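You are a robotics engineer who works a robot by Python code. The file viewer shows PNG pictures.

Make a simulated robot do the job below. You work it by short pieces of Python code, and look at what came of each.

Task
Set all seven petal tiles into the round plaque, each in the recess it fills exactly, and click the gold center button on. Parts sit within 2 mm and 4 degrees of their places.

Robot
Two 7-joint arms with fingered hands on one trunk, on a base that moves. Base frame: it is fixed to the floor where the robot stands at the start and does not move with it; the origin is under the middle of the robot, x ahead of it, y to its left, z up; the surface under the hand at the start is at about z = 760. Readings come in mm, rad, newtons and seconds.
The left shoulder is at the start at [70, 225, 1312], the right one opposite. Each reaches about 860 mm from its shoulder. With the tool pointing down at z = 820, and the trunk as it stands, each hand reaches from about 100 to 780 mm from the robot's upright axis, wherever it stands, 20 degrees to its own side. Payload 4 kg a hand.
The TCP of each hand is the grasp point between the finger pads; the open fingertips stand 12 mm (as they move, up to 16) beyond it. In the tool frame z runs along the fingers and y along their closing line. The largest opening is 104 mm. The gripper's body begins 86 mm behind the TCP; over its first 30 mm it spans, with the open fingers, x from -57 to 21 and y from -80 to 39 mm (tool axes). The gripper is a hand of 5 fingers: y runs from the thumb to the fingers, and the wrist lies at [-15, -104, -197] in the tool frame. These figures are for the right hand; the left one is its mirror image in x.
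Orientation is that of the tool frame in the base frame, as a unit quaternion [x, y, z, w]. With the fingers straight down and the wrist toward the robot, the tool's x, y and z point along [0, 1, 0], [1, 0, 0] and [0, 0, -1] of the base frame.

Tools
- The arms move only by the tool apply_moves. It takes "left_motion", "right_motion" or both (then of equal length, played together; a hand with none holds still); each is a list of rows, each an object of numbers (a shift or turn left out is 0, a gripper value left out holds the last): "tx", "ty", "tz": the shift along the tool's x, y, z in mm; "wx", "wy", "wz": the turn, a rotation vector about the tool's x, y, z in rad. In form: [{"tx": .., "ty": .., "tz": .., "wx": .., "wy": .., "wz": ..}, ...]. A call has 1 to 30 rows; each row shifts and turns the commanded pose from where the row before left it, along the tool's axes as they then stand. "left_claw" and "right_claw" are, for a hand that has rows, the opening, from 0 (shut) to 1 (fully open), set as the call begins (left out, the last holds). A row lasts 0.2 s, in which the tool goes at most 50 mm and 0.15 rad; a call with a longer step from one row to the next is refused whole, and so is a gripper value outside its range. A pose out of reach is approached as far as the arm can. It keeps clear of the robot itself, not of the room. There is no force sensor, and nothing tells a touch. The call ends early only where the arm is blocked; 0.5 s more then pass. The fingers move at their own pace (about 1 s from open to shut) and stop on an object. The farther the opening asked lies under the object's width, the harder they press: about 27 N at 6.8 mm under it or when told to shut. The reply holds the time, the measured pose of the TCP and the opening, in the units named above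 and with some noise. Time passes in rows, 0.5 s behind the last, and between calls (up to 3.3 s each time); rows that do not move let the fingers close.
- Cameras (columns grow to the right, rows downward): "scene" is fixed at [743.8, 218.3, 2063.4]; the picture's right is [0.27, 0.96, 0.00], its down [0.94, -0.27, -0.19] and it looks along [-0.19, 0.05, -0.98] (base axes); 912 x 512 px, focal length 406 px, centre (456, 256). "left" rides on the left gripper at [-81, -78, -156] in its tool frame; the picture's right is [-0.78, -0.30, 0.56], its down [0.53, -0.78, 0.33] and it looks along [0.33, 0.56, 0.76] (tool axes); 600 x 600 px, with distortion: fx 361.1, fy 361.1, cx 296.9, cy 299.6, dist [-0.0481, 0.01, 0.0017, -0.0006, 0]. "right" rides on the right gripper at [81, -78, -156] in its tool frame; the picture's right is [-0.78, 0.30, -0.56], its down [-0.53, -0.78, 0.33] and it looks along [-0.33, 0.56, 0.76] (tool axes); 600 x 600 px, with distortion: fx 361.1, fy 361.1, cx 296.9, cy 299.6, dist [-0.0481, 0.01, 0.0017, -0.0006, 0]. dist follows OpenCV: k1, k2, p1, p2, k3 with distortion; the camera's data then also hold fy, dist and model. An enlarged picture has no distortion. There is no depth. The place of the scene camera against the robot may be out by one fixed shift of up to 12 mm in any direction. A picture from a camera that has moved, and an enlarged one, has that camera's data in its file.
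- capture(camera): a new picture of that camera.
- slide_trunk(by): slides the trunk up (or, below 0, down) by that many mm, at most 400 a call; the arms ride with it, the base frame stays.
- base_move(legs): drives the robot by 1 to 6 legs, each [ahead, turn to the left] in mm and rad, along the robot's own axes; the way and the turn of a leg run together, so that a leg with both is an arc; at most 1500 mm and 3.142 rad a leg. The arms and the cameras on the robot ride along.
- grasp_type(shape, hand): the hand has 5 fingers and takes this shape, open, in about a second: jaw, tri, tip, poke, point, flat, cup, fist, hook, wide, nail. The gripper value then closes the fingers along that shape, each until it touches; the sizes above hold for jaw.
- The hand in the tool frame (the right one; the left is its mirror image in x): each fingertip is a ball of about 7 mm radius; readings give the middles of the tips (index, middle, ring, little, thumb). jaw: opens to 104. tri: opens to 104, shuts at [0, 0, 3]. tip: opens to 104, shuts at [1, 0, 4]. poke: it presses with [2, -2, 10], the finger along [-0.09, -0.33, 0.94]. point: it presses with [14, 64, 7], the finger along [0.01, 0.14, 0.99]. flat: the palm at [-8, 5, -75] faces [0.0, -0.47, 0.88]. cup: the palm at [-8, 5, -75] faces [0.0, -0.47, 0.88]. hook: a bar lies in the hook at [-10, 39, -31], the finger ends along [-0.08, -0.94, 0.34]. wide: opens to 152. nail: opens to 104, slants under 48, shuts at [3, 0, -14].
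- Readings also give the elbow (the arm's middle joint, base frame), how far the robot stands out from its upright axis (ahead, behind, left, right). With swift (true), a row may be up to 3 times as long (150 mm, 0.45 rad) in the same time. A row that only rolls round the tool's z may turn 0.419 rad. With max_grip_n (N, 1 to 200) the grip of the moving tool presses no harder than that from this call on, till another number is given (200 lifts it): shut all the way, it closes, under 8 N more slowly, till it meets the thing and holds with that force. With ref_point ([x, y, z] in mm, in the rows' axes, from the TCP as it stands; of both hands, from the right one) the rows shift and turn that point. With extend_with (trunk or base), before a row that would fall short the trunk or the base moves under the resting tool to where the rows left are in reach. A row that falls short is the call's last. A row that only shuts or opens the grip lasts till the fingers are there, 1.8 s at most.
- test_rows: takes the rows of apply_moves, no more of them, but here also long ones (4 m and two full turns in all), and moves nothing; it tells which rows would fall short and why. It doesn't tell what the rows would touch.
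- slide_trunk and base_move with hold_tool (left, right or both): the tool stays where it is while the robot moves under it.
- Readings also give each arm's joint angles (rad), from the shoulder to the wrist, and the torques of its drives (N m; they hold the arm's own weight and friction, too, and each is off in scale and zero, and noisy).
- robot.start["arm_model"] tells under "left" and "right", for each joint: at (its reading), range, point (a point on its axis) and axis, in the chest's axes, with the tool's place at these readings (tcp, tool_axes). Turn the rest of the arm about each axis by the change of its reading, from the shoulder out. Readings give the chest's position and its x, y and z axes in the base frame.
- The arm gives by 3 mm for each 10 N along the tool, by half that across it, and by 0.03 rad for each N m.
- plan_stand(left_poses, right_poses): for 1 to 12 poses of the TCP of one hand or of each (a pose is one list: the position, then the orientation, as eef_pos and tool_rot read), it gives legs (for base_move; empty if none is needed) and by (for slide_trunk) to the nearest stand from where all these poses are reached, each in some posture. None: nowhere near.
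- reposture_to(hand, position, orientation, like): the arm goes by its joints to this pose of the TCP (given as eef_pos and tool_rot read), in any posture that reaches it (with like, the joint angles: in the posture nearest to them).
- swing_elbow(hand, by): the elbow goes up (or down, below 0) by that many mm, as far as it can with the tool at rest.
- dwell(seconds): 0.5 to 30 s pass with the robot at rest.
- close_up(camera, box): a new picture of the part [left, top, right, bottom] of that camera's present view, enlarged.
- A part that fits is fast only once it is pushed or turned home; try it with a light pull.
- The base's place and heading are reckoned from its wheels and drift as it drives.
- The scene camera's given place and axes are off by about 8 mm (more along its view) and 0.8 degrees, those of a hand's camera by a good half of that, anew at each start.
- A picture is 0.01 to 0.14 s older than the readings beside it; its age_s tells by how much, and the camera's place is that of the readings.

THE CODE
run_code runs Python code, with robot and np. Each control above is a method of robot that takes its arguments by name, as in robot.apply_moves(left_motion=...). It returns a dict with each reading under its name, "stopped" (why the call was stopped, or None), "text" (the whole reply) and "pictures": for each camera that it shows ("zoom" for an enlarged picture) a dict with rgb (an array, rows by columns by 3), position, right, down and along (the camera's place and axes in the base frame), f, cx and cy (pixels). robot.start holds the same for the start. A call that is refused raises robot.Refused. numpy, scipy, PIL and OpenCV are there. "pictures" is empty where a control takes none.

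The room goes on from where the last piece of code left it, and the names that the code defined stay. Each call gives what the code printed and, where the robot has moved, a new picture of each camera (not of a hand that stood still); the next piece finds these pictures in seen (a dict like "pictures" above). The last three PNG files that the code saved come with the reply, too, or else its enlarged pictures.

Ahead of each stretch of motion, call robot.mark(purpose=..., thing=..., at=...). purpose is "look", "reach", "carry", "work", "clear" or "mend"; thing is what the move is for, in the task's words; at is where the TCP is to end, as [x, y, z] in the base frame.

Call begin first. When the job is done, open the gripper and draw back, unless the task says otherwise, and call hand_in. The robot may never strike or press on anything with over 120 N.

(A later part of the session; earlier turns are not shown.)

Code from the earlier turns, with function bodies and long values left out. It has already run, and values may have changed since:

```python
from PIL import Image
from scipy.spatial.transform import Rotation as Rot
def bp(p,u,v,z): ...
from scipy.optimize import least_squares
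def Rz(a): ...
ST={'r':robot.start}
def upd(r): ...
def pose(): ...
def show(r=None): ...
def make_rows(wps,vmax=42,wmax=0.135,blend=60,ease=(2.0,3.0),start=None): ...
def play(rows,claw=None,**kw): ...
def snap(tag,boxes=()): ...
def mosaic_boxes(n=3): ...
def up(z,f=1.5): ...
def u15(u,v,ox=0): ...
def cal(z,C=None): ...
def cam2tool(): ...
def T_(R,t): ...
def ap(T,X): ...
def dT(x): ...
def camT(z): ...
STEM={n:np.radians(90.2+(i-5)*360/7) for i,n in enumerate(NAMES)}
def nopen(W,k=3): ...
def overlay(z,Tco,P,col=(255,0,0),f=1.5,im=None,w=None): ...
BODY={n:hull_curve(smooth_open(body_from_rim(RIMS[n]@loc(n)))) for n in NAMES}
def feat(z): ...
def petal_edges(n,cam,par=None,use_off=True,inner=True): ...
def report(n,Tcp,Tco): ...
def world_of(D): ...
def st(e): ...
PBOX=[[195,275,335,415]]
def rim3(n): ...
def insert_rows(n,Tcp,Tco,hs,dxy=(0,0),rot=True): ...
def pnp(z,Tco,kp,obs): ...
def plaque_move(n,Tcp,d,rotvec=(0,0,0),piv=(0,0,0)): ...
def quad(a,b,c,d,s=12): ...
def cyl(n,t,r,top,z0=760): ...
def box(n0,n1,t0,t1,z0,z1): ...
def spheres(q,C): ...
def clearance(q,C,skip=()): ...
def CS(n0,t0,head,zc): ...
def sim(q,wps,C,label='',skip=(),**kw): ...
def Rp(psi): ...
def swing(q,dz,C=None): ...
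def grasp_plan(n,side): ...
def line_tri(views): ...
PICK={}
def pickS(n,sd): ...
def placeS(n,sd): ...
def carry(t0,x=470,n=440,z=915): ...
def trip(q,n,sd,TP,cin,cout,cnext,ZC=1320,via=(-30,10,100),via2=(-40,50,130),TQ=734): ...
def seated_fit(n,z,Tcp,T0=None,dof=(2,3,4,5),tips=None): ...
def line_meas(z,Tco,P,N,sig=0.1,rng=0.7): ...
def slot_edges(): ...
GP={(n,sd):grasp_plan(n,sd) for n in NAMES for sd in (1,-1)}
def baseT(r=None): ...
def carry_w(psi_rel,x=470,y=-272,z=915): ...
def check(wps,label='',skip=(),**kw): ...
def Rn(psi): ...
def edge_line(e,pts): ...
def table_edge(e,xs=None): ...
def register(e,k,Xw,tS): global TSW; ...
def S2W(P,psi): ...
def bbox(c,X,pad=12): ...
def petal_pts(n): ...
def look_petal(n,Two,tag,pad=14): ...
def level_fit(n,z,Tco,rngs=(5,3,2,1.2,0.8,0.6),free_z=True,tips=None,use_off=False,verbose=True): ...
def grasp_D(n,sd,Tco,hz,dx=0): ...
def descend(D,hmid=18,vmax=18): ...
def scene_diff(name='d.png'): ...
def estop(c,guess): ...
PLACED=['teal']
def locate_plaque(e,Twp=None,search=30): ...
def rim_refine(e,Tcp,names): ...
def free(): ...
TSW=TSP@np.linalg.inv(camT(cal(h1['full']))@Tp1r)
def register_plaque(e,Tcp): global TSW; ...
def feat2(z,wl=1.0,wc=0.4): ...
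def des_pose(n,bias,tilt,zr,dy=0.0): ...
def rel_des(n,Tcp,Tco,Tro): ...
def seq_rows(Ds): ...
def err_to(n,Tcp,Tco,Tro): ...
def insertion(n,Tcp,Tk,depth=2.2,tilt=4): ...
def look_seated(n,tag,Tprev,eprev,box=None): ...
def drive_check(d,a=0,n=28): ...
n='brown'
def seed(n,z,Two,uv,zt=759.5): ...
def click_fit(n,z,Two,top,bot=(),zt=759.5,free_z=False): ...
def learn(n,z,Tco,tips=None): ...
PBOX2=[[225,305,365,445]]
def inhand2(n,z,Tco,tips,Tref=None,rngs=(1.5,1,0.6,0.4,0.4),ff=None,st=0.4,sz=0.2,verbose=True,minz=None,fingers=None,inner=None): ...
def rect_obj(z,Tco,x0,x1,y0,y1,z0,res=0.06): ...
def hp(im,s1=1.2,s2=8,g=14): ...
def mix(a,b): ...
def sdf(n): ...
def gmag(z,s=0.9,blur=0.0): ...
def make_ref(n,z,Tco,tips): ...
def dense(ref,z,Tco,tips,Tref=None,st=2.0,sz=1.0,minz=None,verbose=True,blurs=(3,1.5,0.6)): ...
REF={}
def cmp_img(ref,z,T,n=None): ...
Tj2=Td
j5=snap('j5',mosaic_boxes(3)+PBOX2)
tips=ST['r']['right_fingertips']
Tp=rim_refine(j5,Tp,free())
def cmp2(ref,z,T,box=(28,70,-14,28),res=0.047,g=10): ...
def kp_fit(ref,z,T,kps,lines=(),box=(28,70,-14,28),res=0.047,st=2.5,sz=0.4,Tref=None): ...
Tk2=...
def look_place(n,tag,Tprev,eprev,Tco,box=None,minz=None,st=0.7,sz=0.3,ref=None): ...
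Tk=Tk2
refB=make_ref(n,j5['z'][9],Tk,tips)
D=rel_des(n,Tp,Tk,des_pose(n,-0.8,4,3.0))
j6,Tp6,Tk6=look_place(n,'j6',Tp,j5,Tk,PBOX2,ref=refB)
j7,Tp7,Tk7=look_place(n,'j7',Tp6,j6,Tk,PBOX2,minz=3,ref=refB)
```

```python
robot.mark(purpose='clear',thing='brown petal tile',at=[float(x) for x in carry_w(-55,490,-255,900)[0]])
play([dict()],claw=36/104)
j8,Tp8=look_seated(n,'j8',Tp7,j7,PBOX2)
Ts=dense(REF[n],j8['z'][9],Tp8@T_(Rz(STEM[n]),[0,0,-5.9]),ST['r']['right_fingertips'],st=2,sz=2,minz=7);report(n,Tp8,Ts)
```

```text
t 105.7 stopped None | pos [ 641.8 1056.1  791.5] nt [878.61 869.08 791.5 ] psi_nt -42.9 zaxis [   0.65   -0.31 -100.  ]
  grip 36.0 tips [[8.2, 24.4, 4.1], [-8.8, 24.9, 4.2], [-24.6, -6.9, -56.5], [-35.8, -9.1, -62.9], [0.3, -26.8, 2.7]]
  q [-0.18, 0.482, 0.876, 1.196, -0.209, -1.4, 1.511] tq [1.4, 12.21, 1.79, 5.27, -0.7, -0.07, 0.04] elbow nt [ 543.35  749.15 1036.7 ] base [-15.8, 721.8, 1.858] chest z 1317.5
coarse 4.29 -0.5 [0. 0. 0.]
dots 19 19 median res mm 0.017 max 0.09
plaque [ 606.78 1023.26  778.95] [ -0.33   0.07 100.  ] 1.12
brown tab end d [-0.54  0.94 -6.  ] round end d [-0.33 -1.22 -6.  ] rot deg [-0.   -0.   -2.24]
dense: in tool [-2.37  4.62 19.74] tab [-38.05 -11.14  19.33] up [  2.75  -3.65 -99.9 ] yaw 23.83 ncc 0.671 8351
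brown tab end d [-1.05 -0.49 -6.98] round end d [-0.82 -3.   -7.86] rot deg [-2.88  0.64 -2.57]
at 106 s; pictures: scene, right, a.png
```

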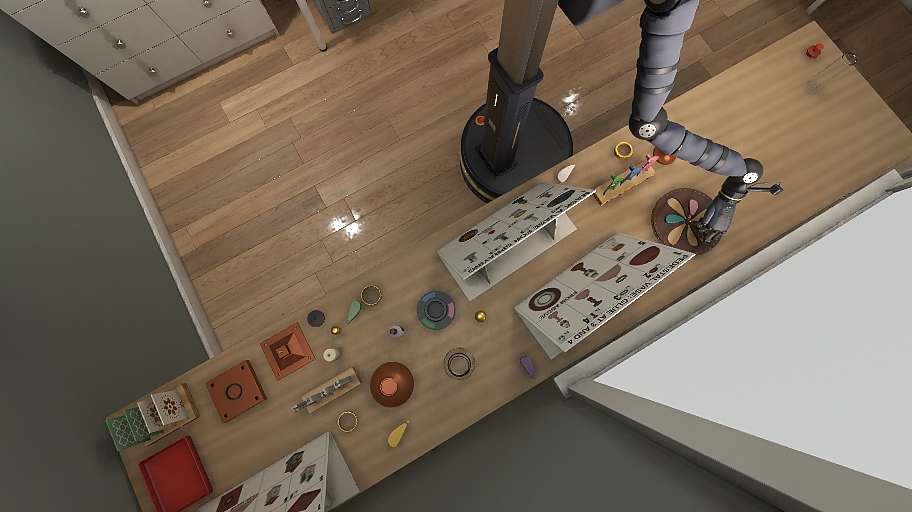

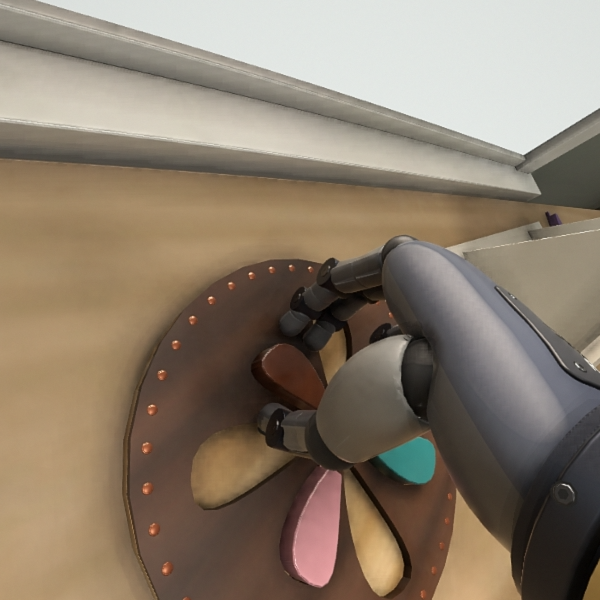

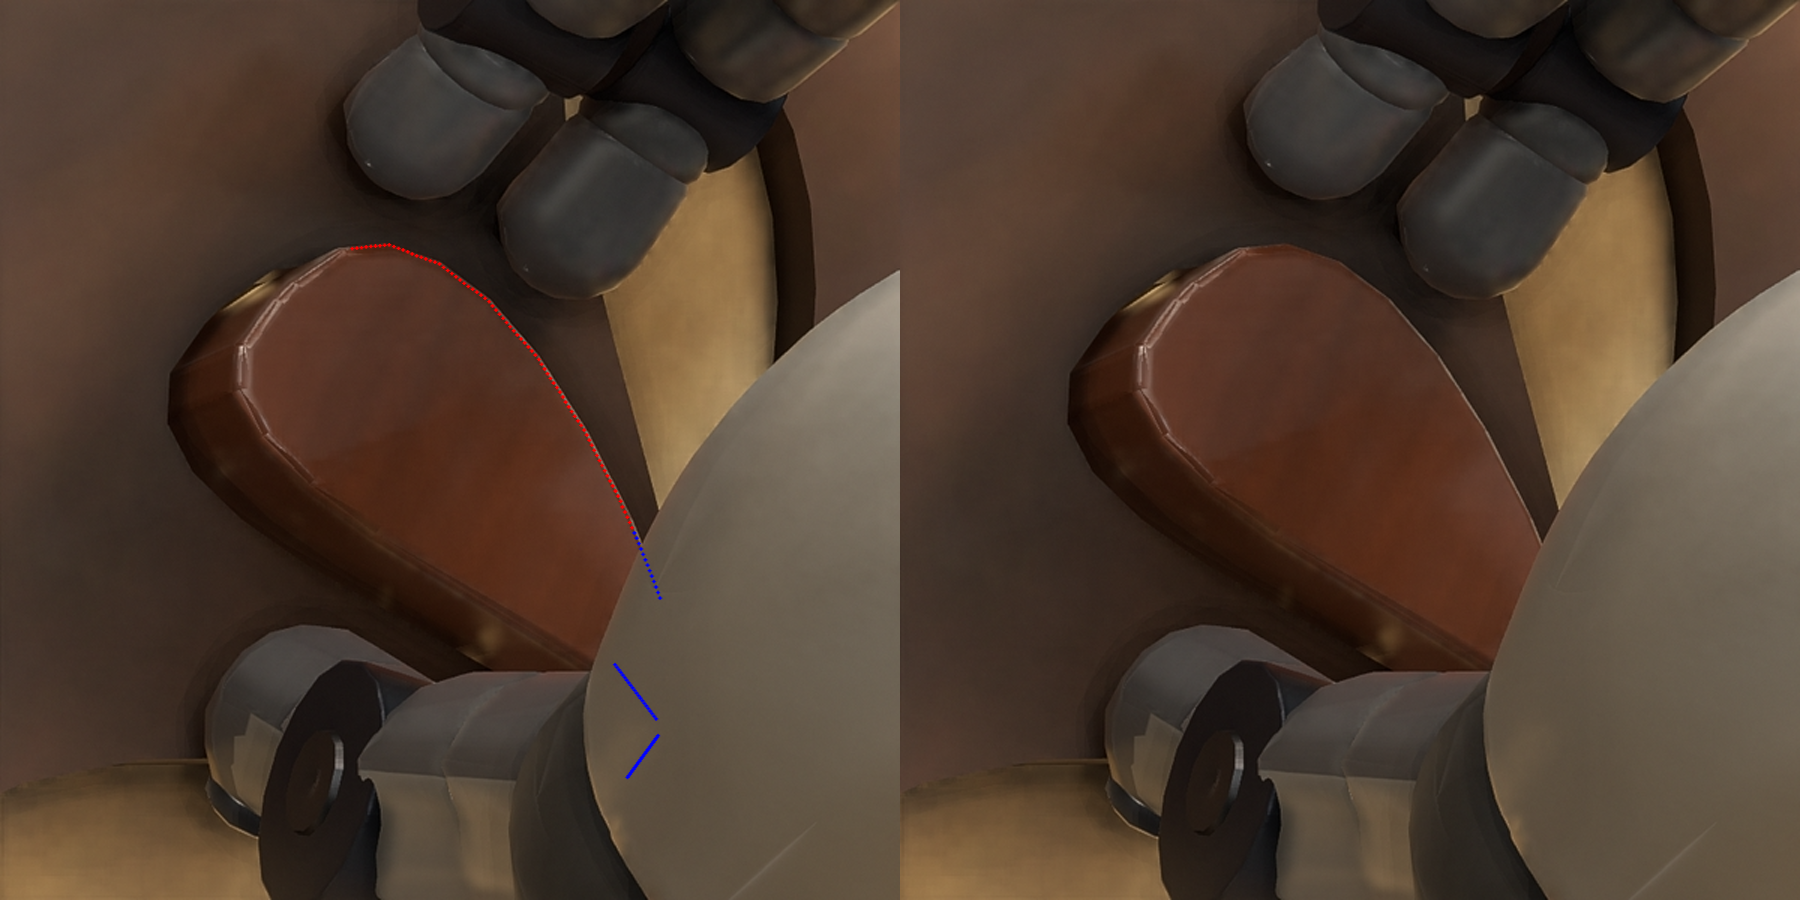

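```python
Tn=Tp8@T_(Rz(STEM[n]),[0,0,-5.9])
Image.fromarray(cmp2(REF[n],j8['z'][9],Tn)).save('a.png')
im=overlay(j8['z'][9],Tp8,rim3(n),(0,255,0));g=np.uint8(np.clip((im/255.)**0.6*300,0,255));Image.fromarray(g).save('b.png')
```

```text
at 106 s; pictures: a.png, b.png
```

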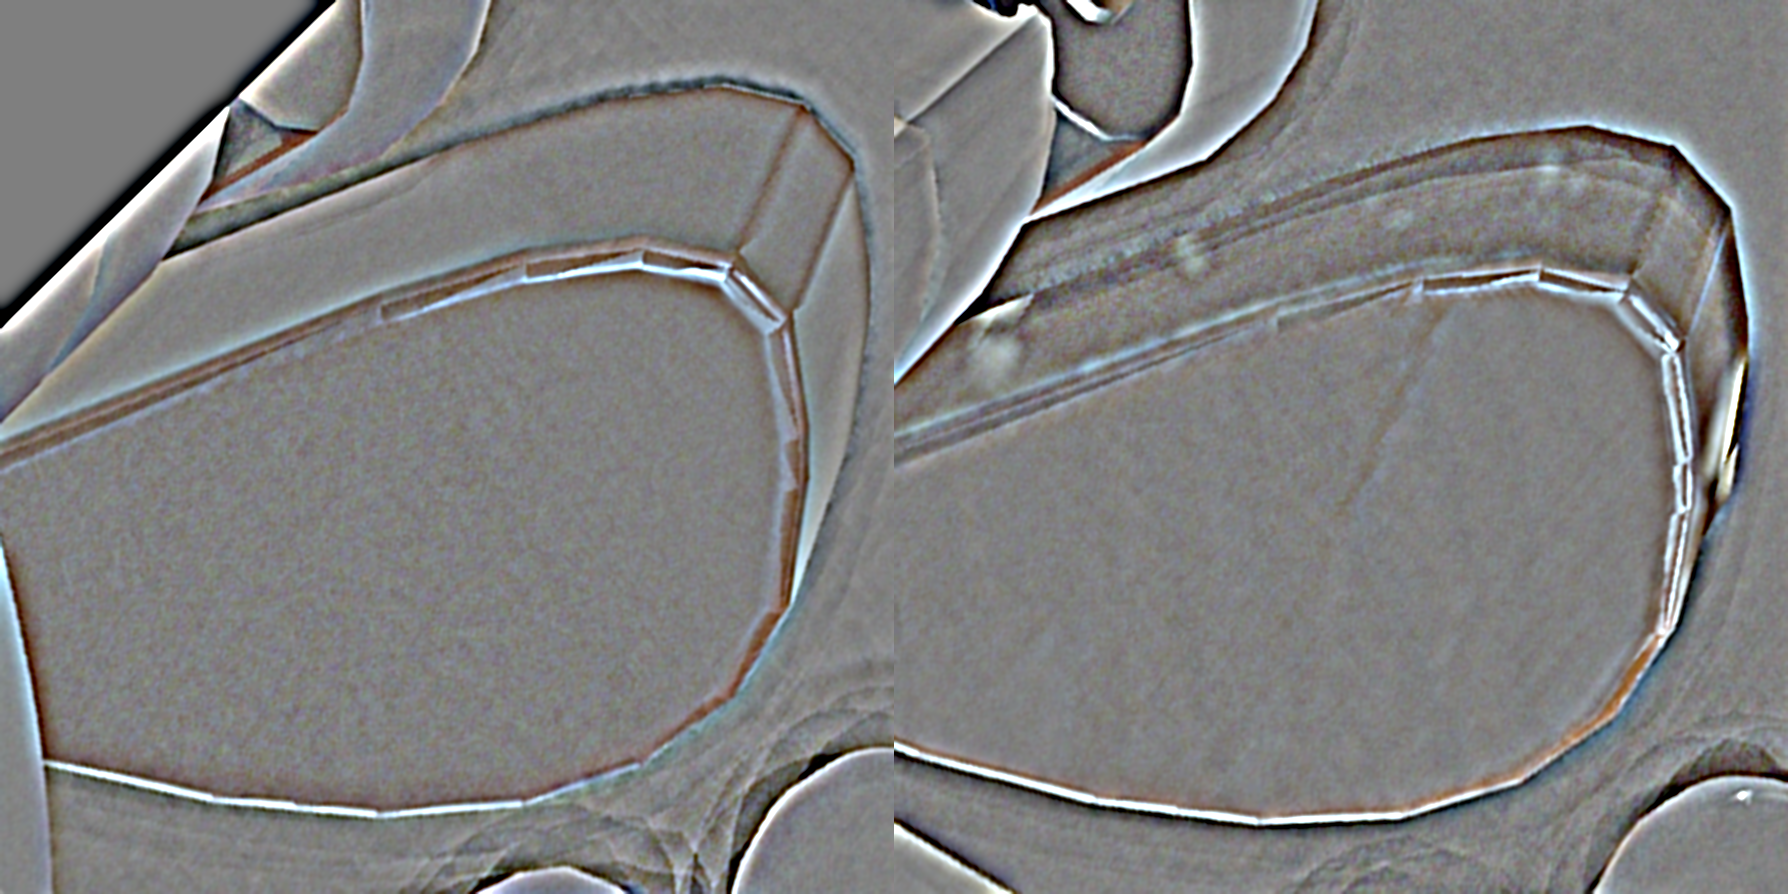

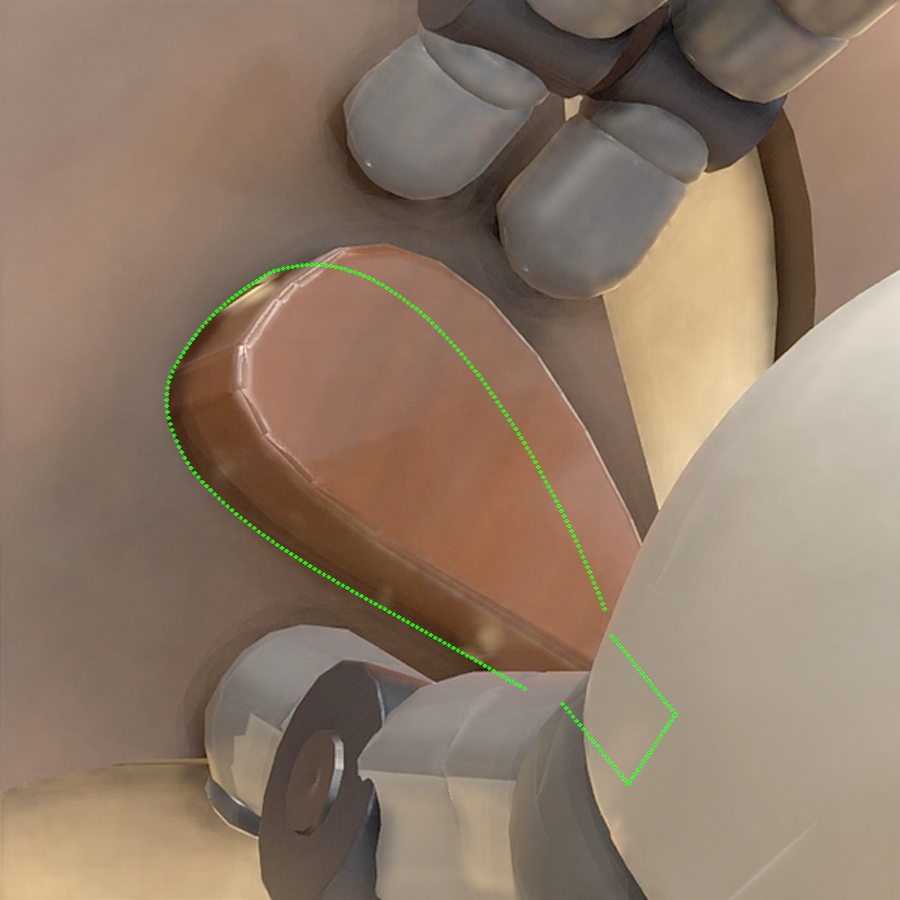

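```python
Ts=kp_fit(REF[n],j8['z'][9],Tn,[(383,312,1275,321,15),(526,269,1420,288,15),(642,258,1539,276,15),(731,268,1626,290,15),(787,318,1680,344,15),(795,485,1686,510,15),(525,803,1405,816,15.1),(377,815,1260,822,15.1)],[(5,453,899,449,15),(75,770,969,772,15.1),(210,800,1104,802,15.1)],st=3,sz=3);report(n,Tp8,Ts)
PLACED.append('brown')
p,R=pose()
wps=[(p+[0,0,45],R),S2W([700,1100,865],-15),carry_w(-55,490,-255,900)]
qc=check(wps,'retreat',blend=[25,80])
Pg,psg=pickS('green',-1);print(Pg,psg,GP['green',-1])
for t0 in (-470,-520,-580,-640):
    sim(qc,[(Pg+[0,0,45],Rp(psg)),(Pg,Rp(psg))],CS(170,t0,90,1318),str(t0),blend=20)
```

```text
kp: in tool [-0.39  2.77 17.35] tab [-36.33 -12.37  17.77] up [ -1.78   1.41 -99.97] yaw 22.84 res [ 0.5 -0.9  0.2  2.1 -1.1 -0.9  0.1 -0.3  0.7  0.9 -0.5  0.3  1.  -0.4 -1.1 -0.8 -0.7  3.4 -0.3  0.3 -0.2  0.3]
brown tab end d [ 0.11  1.29 -5.42] round end d [ 0.26 -0.25 -4.71] rot deg [ 0.79 -0.66 -1.59]
retreat        rows 18 q [ 0.16  0.16 -0.27  1.85 -0.41 -1.71  1.11] err 0.0 marg j6 0.26 elbow [415. 892. 998.] [(87, 'sill', 'hand'), (93, 'stencils', 'fore'), (95, 'stick', 'hand')]
[ 536.31 -199.16  773.  ] 47.82606050306239 (array([66.7 ,  4.52]), np.float64(-1.2566370614359172), np.float64(29.664016646960114), (np.float64(0.0), np.float64(0.22), np.float64(-0.21), np.float64(0.01)))
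-470           rows 10 q [-0.69  0.44 -0.03  2.02 -0.3  -0.99  1.24] err 0.0 marg j6 0.30 elbow [ 536. -573. 1074.] [(-2, 'ring', 'tips'), (46, 'finial', 'hand'), (80, 'glue', 'hand')]
-520           rows  9 q [-0.52  0.44 -0.06  1.95 -0.25 -1.05  1.16] err 0.0 marg j6 0.31 elbow [ 534. -582. 1048.] [(-2, 'ring', 'tips'), (46, 'finial', 'hand'), (80, 'glue', 'hand')]
-580           rows  8 q [-0.33  0.42 -0.09  1.83 -0.2  -1.1   1.1 ] err 0.0 marg j6 0.31 elbow [ 528. -588. 1025.] [(-2, 'ring', 'tips'), (46, 'finial', 'hand'), (80, 'glue', 'hand')]
-640           rows  7 q [-0.14  0.39 -0.12  1.69 -0.18 -1.12  1.04] err 0.0 marg j6 0.32 elbow [ 519. -592. 1012.] [(-2, 'ring', 'tips'), (46, 'finial', 'hand'), (80, 'glue', 'hand')]
at 106 s; pictures: none, as the robot has not moved
```

```python
rows,ps=make_rows(wps,blend=[25,80]);play(rows,claw=41/104)
n='green';sd=-1
drive_check(-1265,-0.03)
```

```text
t 109.7 stopped None | pos [  92.1 1267.3  898.3] nt [ 396.48 1207.2   898.3 ] psi_nt 37.4 zaxis [   0.38   -0.13 -100.  ]
  grip 40.8 tips [[9.4, 28.3, 4.4], [-8.7, 27.8, 4.4], [-24.6, -6.9, -56.5], [-35.3, -8.1, -62.1], [-0.8, -28.7, 3.3]]
  q [0.18, 0.194, -0.302, 1.831, -0.379, -1.721, 1.152] tq [9.56, 0.68, 1.16, 6.2, -0.59, 0.27, 0.09] elbow nt [ 431.57  861.18 1002.8 ] base [-15.8, 721.8, 1.858] chest z 1316.8
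[(81, 'board1', 'tips'), (116, 'yring', 'tips'), (132, 'stick', 'hand')] leg 60 end [ 173. -518.] 90.1
at 110 s; pictures: scene, right
```

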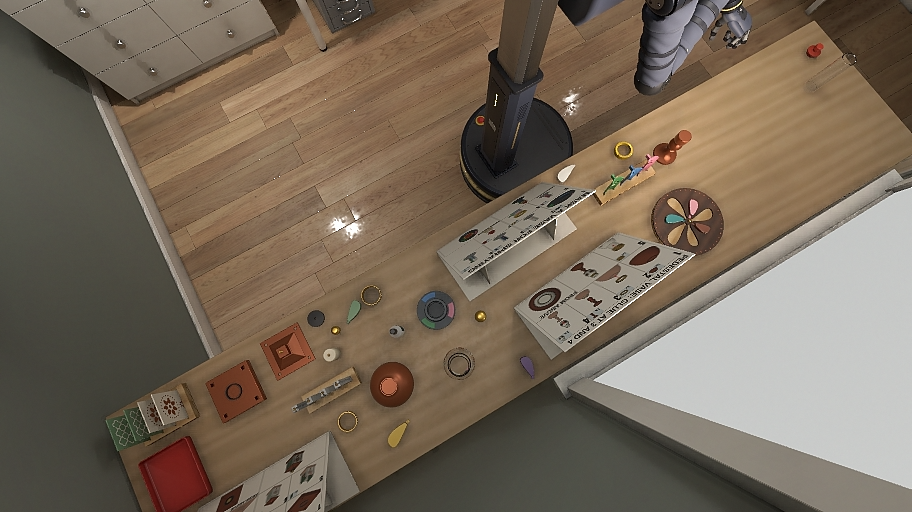

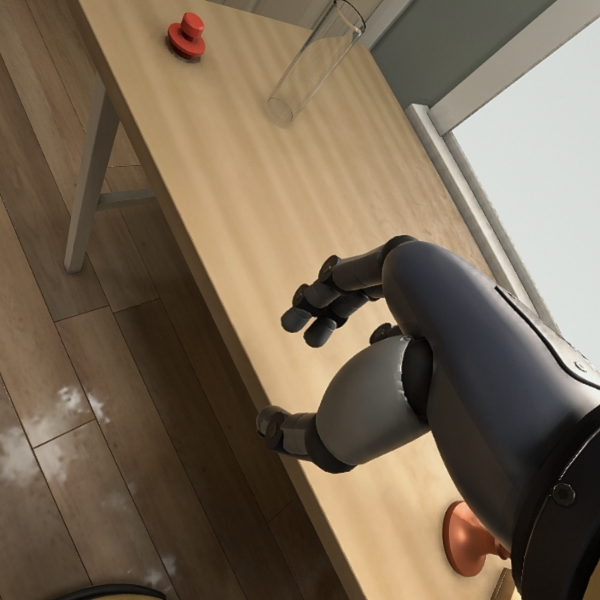

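```python
cR=cal(seen['right']);RED=ap(TSW,bp(cR,186,44,768))[0];print('red',RED)
robot.mark(purpose='reach',thing='green petal tile',at=[float(x) for x in S2W(Pg,psg)[0]])
r=upd(robot.base_move(legs=[[-1265,-0.028]]));show(r)
k0=snap('k0');k=table_edge(k0)
Image.fromarray(up(k0['full'],1.6)).save('a.png')
```

```text
red [ 554.28 1627.03  768.  ]
t 115.9 stopped None | pos [432.8  71.6 899. ] nt [437.25 -35.42 899.  ] psi_nt 35.1 zaxis [   0.07    0.19 -100.  ]
  grip 40.8 tips [[9.4, 28.3, 4.4], [-8.7, 27.8, 4.4], [-24.6, -6.9, -56.5], [-35.3, -8.1, -62.1], [-0.8, -28.7, 3.3]]
  q [0.182, 0.194, -0.3, 1.833, -0.377, -1.721, 1.152] tq [10.1, 0.78, 1.32, 5.66, -0.72, 0.18, 0.07] elbow nt [ 460.82 -386.71 1000.7 ] base [302.3, -472.9, 1.818] chest z 1317.7
edge slope deg 1.12 dist -298.2 inliers 33 / 36
at 116 s; pictures: scene, right, left, a.png
```

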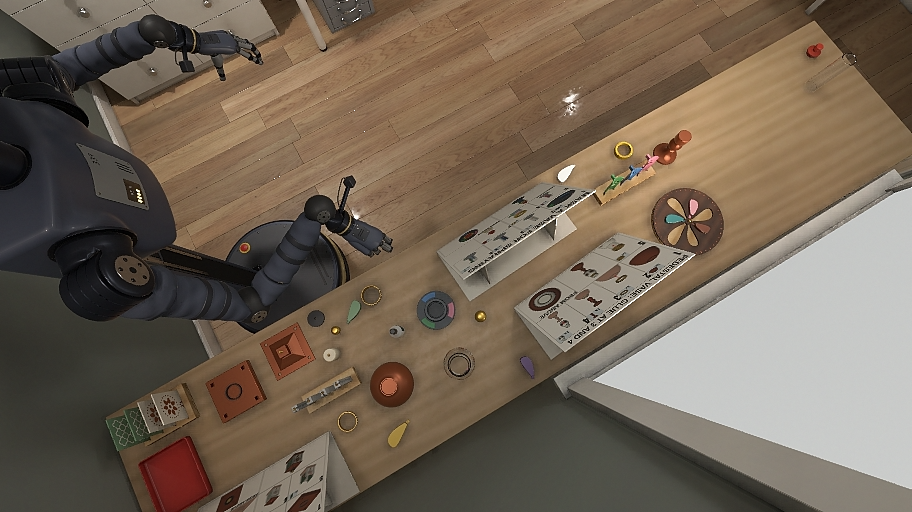

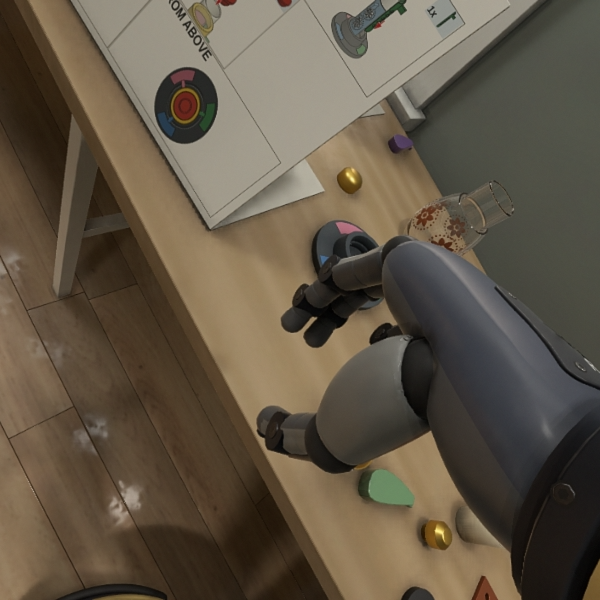

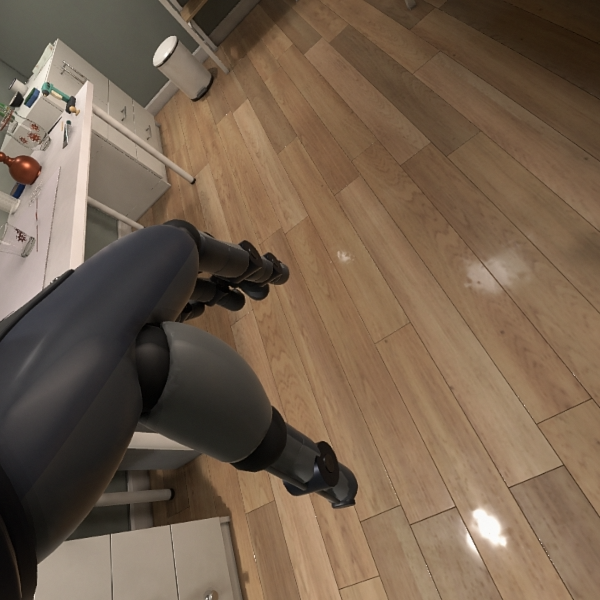

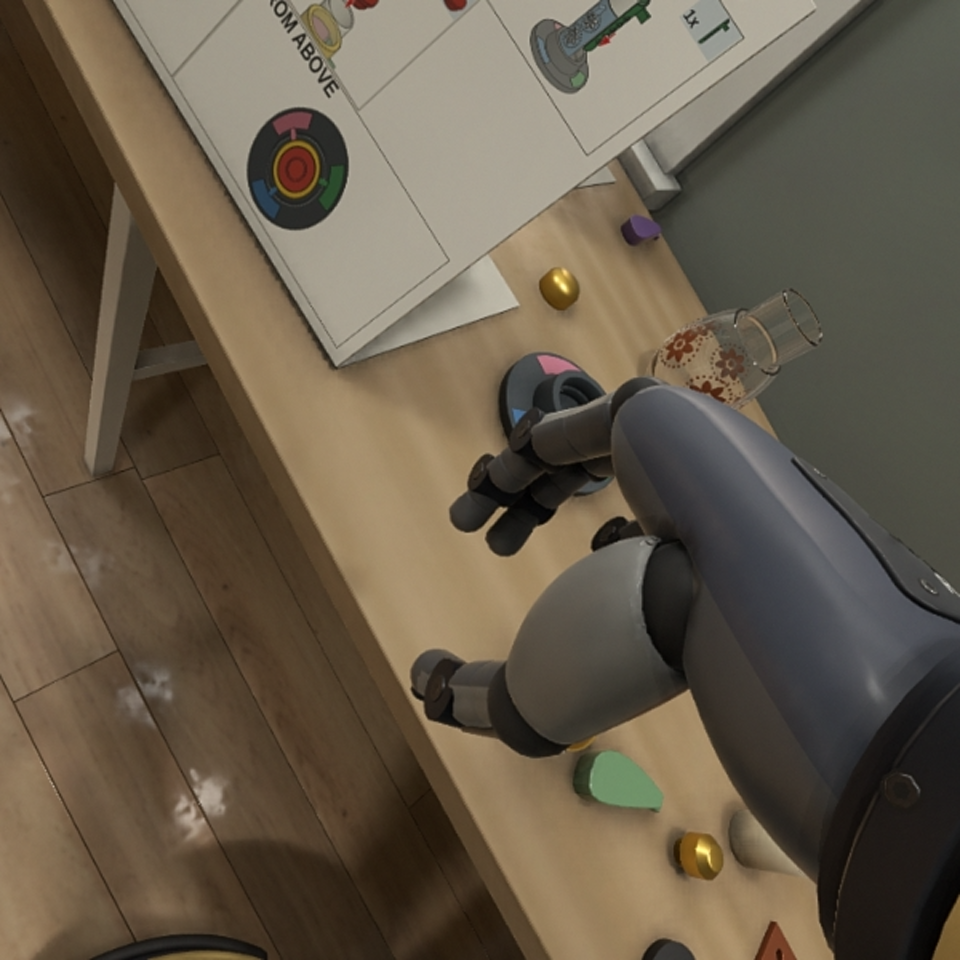

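```python
c=cal(k0['full']);register(k0,k,bp(c,335/1.6,367/1.6,762),110)
zg=robot.close_up(camera='right',box=[335,437,435,537])['pictures']['zoom']
Two=np.linalg.inv(TSW)@PICK[n];Two[2,3]=759.5
Tco=np.linalg.inv(camT(c))@Two
Tco=level_fit(n,zg,Tco,rngs=(8,5,4,3,2.6,2.6,1.5,1,0.8),free_z=False)
Pp,N_,kind,idx=petal_edges(n,np.linalg.inv(Tco)[:3,3],use_off=False)
Image.fromarray(np.hstack([overlay(zg,Tco,Pp),up(zg)])).save('a.png')
Two=camT(c)@Tco;TS_=TSW@Two;print(TS_[:3,3],PICK[n][:3,3],np.degrees(np.arctan2(TS_[1,0],TS_[0,0])),np.degrees(np.arctan2(PICK[n][1,0],PICK[n][0,0])))
```

```text
base in S [ 153. -522.] 88.88
green world [603.64 -66.67 759.5 ] yaw 134.64 med 0.049 p90 0.17 n 232
[ 575.15 -252.72  759.5 ] [ 573.4  -254.77  760.  ] 119.35360620621873 119.8260605030624
at 116 s; pictures: a.png
```

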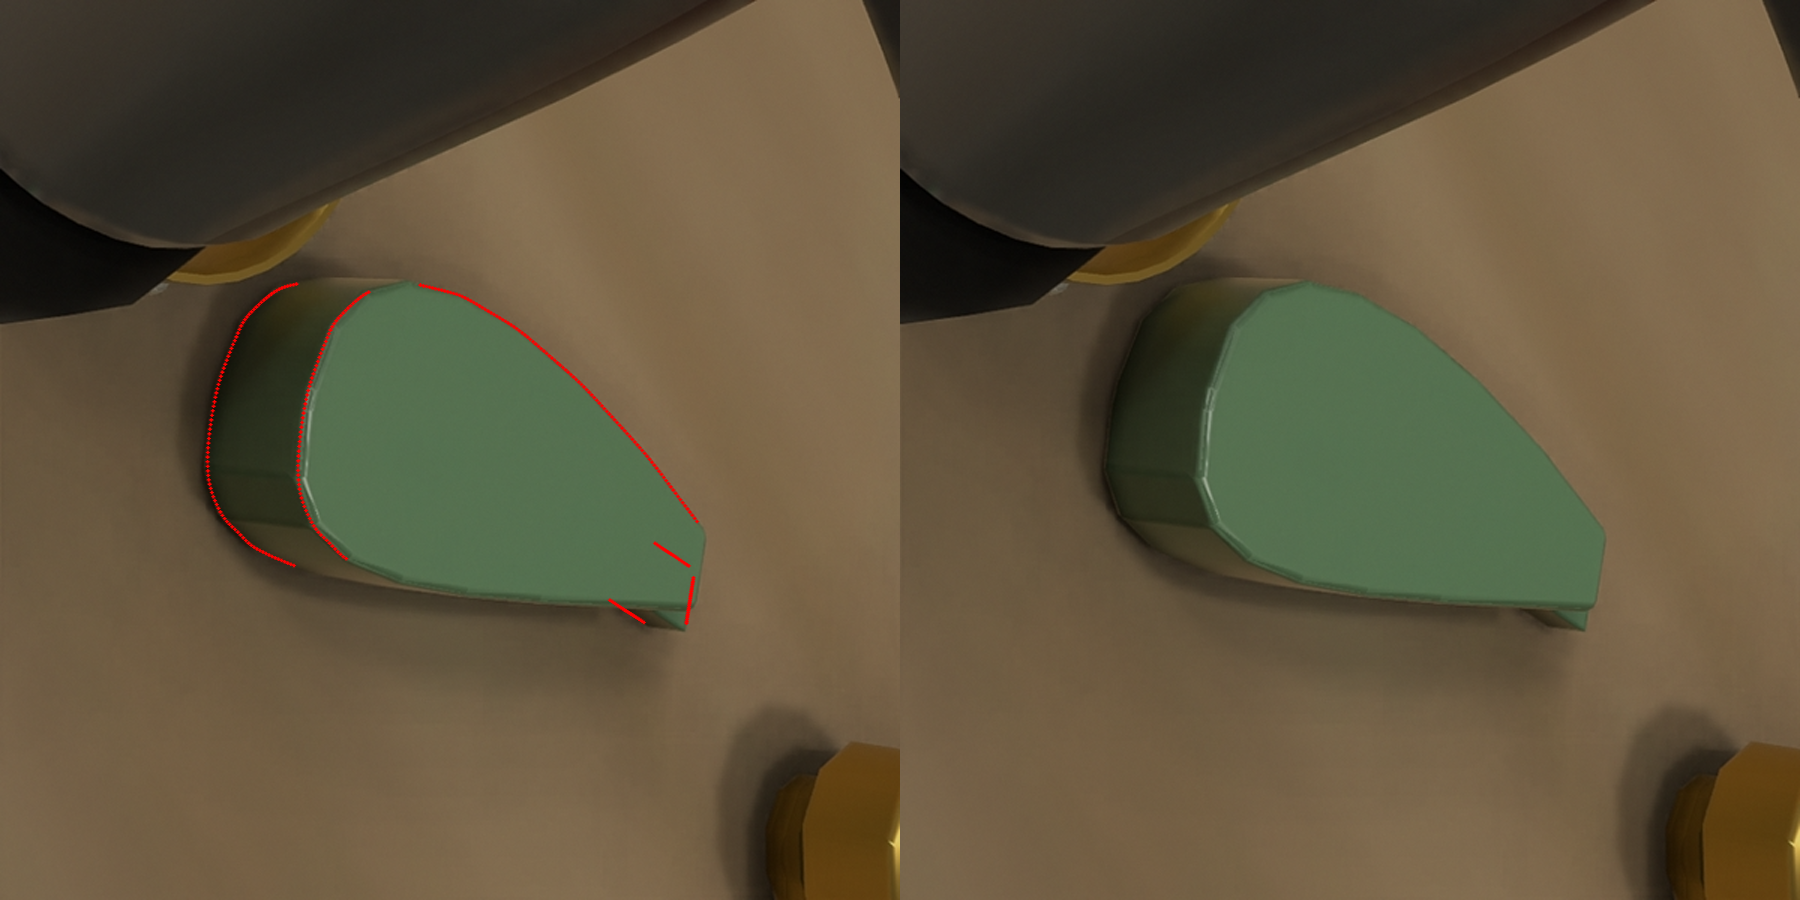

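```python
PICK[n]=TS_.copy();Pg,psg=pickS(n,sd)
wps=[S2W(Pg+[-2,-2,42],psg)];check(wps)
rows,ps=make_rows(wps);play(rows,claw=36.5/104)
e,Tco=look_petal(n,Two,'k1',14);z=e['z'][0];tips=ST['r']['right_fingertips']
Tco=level_fit(n,z,Tco,rngs=(3,2.6,1.5,1,0.6),tips=tips)
Pp,N_,kind,idx=petal_edges(n,np.linalg.inv(Tco)[:3,3],use_off=False)
k1=e;Tk1=Tco
zr=robot.close_up(camera='right',box=[110,250,310,450])['pictures']['zoom']
Image.fromarray(np.hstack([overlay(z,Tco,Pp),up(zr)])).save('a.png')
```

```text
rows  8 q [-0.52  0.54 -0.04  2.06 -0.14 -1.15  1.15] err 0.0 marg j6 0.30 elbow [ 545. -585. 1062.] [(15, 'ring', 'tips'), (66, 'finial', 'tips'), (79, 'glue', 'hand')]
t 117.7 stopped None | pos [587.8 -61.3 813.8] nt [ 555.42 -201.92  813.8 ] psi_nt 48.5 zaxis [  -0.19    0.05 -100.  ]
  grip 36.6 tips [[9.2, 24.7, 4.0], [-8.4, 24.8, 2.8], [-24.6, -6.9, -56.5], [-35.3, -8.1, -62.1], [0.2, -26.6, 3.4]]
  q [-0.52, 0.536, -0.033, 2.056, -0.143, -1.15, 1.155] tq [0.69, 5.43, 2.84, 5.79, -0.77, 0.24, 0.09] elbow nt [ 570.07 -586.44 1058.2 ] base [302.3, -472.5, 1.82] chest z 1316.6
green world [599.81 -65.28 760.46] yaw 134.4 med 0.05 p90 0.12 n 226
at 118 s; pictures: scene, right, a.png
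```

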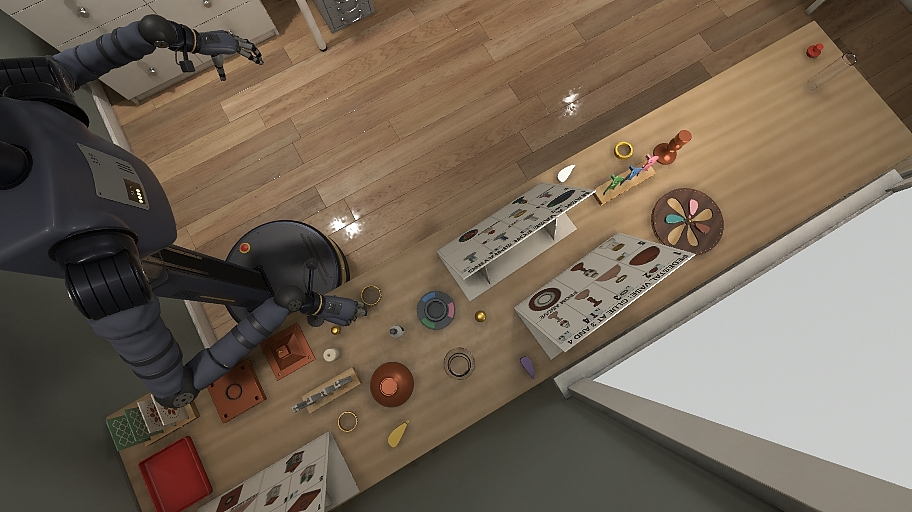

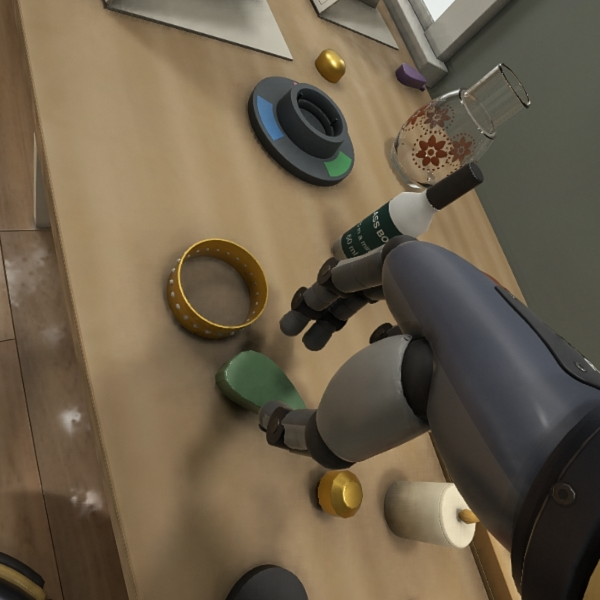

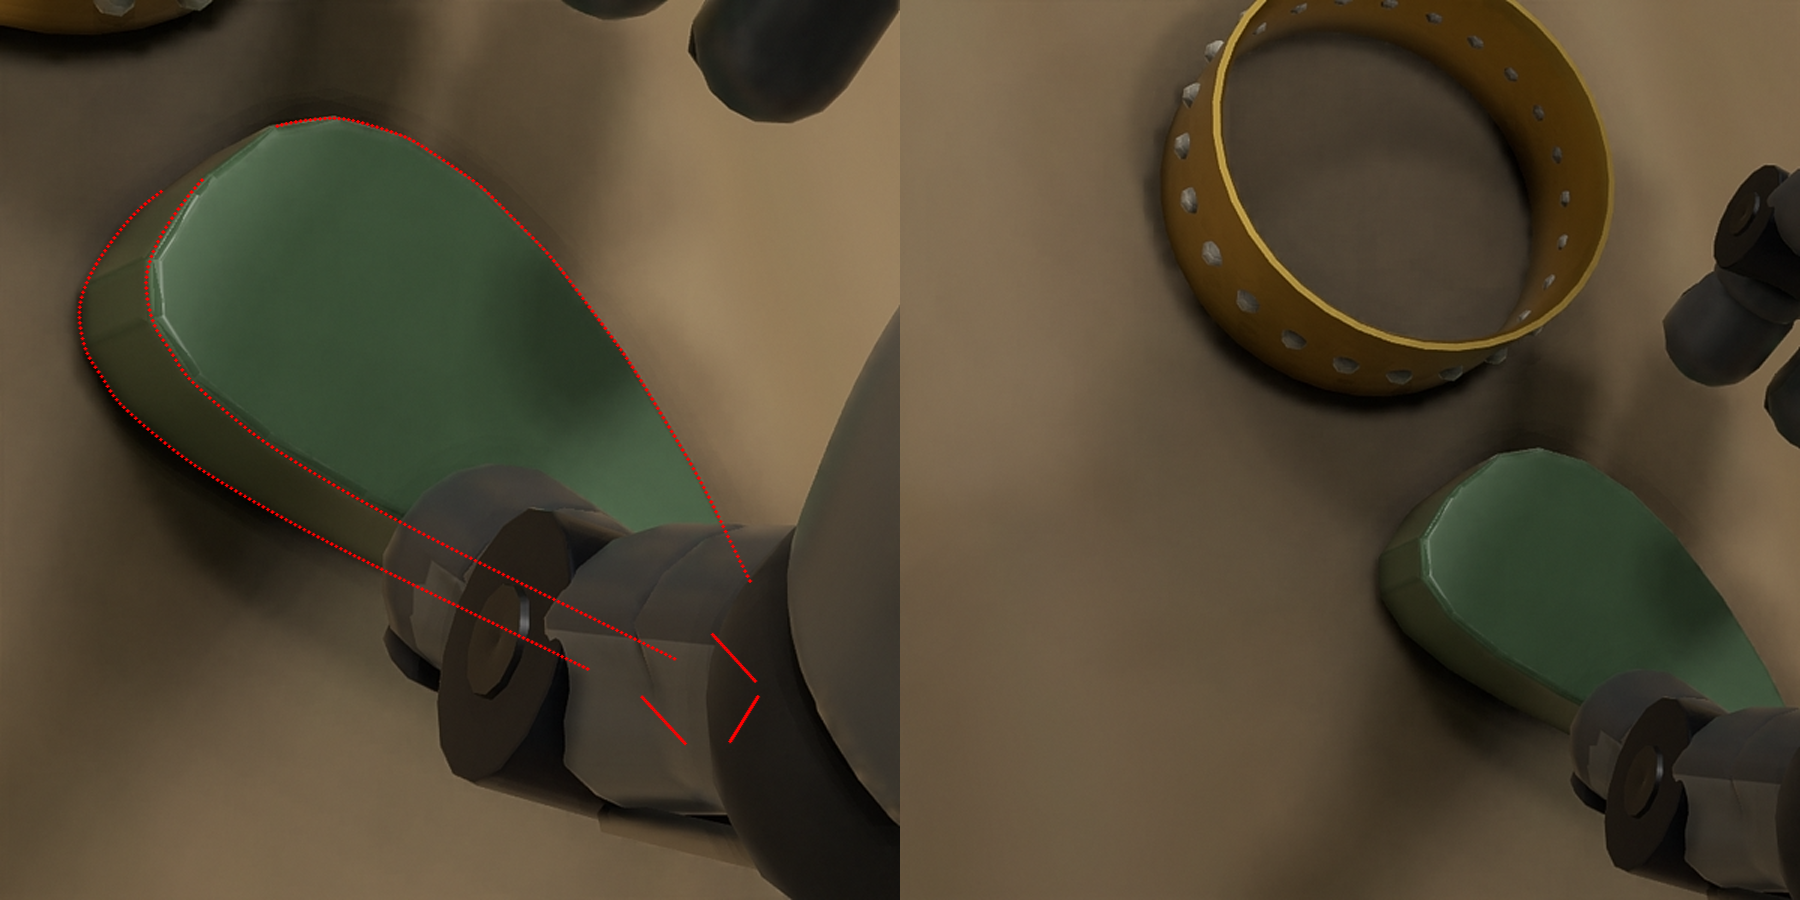

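```python
c=cal(zr);zt=760.4
top=[(1245,10),(1217,70),(1214,140),(1238,212),(1285,277),(1348,327),(1420,350),(1490,349),(1550,318),(1598,258),(1613,190),(1600,115),(1560,48)]
bot=[(1162,170),(1168,230),(1200,300),(1260,360),(1330,390),(1400,394)]
def f(x):
    a=np.array([np.ravel(bp(c,*u15(u,v,900),zt+x[3])) for u,v in top]+[np.ravel(bp(c,*u15(u,v,900),zt)) for u,v in bot]);return np.hypot(*(a[:,:2]-x[:2]).T)-x[2]
s=least_squares(f,[560,0,30,20]);print(s.x,s.fun.round(1));RG=s.x
for dx in (0,-2,-4):
    D=grasp_D(n,sd,Tk1,15.0,dx);pg,Rg=world_of(D)
    rc=Rg.T@(np.r_[RG[:2],zt+RG[3]]-pg);print(dx,'ring top centre in tool',rc)
    for X in ([9.2,24.7,4],[10,32,-8],[10,40,-18]): print('  ',X,round(np.hypot(X[0]-rc[0],X[1]-rc[1])-RG[2],1))
# index DIP joint's side disc from the picture: ray in the tool frame
Ttc=T_(*cam2tool());o=Ttc[:3,3]
for u,v in [(1745,210),(1710,335)]:
    uu,vv=u15(u,v,900);d=Ttc[:3,:3]@np.array([(uu-zr['cx'])/zr['f'],(vv-zr['cy'])/zr['f'],1]);print([ (o+d*(xx-o[0])/d[0]).round(1) for xx in (9,15,16,17)])
B=BODY[n];Bp=B-0.75*nopen(B);D=grasp_D(n,sd,Tk1,15,0);Bt=ap(np.linalg.inv(D)@Ttc@Tk1,np.c_[Bp,0*Bp[:,0]]);print(Bt[::6,:2].round(1).tolist())
```

```text
[562.78   0.6   29.49  23.31] [ 0.3  0.1 -0.1 -0.3 -0.3  0.2  0.1  0.3 -0.2 -0.1 -0.   0.1 -0.2 -0.1 -0.1 -0.   0.2  0.  -0.1]
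0 ring top centre in tool [48.87 42.05 -8.35]
   [9.2, 24.7, 4] 13.8
   [10, 32, -8] 10.7
   [10, 40, -18] 9.4
-2 ring top centre in tool [50.87 42.05 -8.35]
   [9.2, 24.7, 4] 15.6
   [10, 32, -8] 12.6
   [10, 40, -18] 11.4
-4 ring top centre in tool [52.87 42.05 -8.35]
   [9.2, 24.7, 4] 17.5
   [10, 32, -8] 14.5
   [10, 40, -18] 13.4
[array([ 9. , 47.7,  8.7]), array([15. , 37.3, -5.1]), array([16. , 35.6, -7.4]), array([17. , 33.9, -9.7])]
[array([ 9. , 25.1,  4.8]), array([15. , 16.6, -8.7]), array([ 16. ,  15.2, -10.9]), array([ 17. ,  13.8, -13.1])]
[[-45.0, -4.8], [-42.6, -3.0], [-40.2, -1.2], [-37.8, 0.5], [-35.3, 2.2], [-32.8, 3.8], [-30.2, 5.3], [-27.6, 6.8], [-25.0, 8.2], [-22.4, 9.5], [-19.6, 10.7], [-16.9, 11.9], [-14.2, 13.0], [-11.3, 13.9], [-8.4, 14.6], [-5.6, 15.3], [-2.7, 15.7], [0.3, 15.8], [3.2, 15.8], [6.0, 15.3], [8.8, 14.5], [11.4, 13.3], [13.7, 11.6], [15.7, 9.6], [17.1, 7.1], [18.5, 4.4], [19.4, 1.7], [20.1, -1.1], [20.4, -4.0], [20.2, -6.7], [18.9, -9.1], [16.9, -10.9], [14.3, -12.3], [11.6, -13.3], [8.7, -13.9], [5.8, -14.4], [2.9, -14.7], [-0.1, -14.9], [-3.1, -15.0], [-6.1, -15.0], [-9.1, -15.0], [-12.0, -15.0], [-15.0, -14.9], [-18.0, -14.8], [-21.0, -14.7], [-24.0, -14.6], [-27.0, -14.5], [-30.0, -14.4], [-33.0, -14.3], [-36.0, -14.2], [-39.0, -14.1]]
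at 118 s; pictures: none, as the robot has not moved
```

```python
D=grasp_D(n,sd,Tk1,15.0,-2);print(D[:3,3])
Two=camT(cal(k1['full']))@Tk1
play(descend(D,hmid=28))
PBOX2=[[220,300,360,440]]
k2=snap('k2',PBOX2+[[130,200,330,400]]);z=k2['z'][0];tips=ST['r']['right_fingertips']
Tco=np.linalg.inv(camT(cal(k2['full'])))@Two
Tco=level_fit(n,z,Tco,rngs=(2,1.2,0.8,0.6),tips=tips);Tk2=Tco
im=learn(n,z,Tco,tips);REF[n]=make_ref(n,z,Tco,tips)
Dn=grasp_D(n,sd,Tco,15.0,-2);print('left',Dn[:3,3],np.degrees(Rot.from_matrix(Dn[:3,:3]).as_rotvec()))
Image.fromarray(np.hstack([im,up(k2['z'][1])])).save('a.png')
```

```text
[-0.07  1.23 38.54]
t 118.8 stopped None | pos [588.2 -59.3 774.3] nt [ 556.29 -200.08  774.3 ] psi_nt 48.3 zaxis [  -0.05   -0.19 -100.  ]
  grip 36.6 tips [[9.2, 24.7, 4.0], [-8.4, 24.8, 2.8], [-24.6, -6.9, -56.5], [-35.3, -8.1, -62.1], [0.2, -26.6, 3.4]]
  q [-0.49, 0.49, -0.066, 1.927, -0.199, -1.052, 1.175] tq [1.01, 5.05, 2.25, 5.76, -0.7, 0.18, 0.12] elbow nt [ 557.8  -580.28 1052.1 ] base [302.3, -472.5, 1.82] chest z 1316.6
green world [600.84 -66.17 759.7 ] yaw 134.62 med 0.034 p90 0.12 n 132
offs {0: np.float64(0.0), 1: np.float64(-0.0), 3: np.float64(0.16)} rms 0.08
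left [-0.43  1.02 -0.25] [-0.1   0.14 -0.26]
at 119 s; pictures: scene, right, a.png
```

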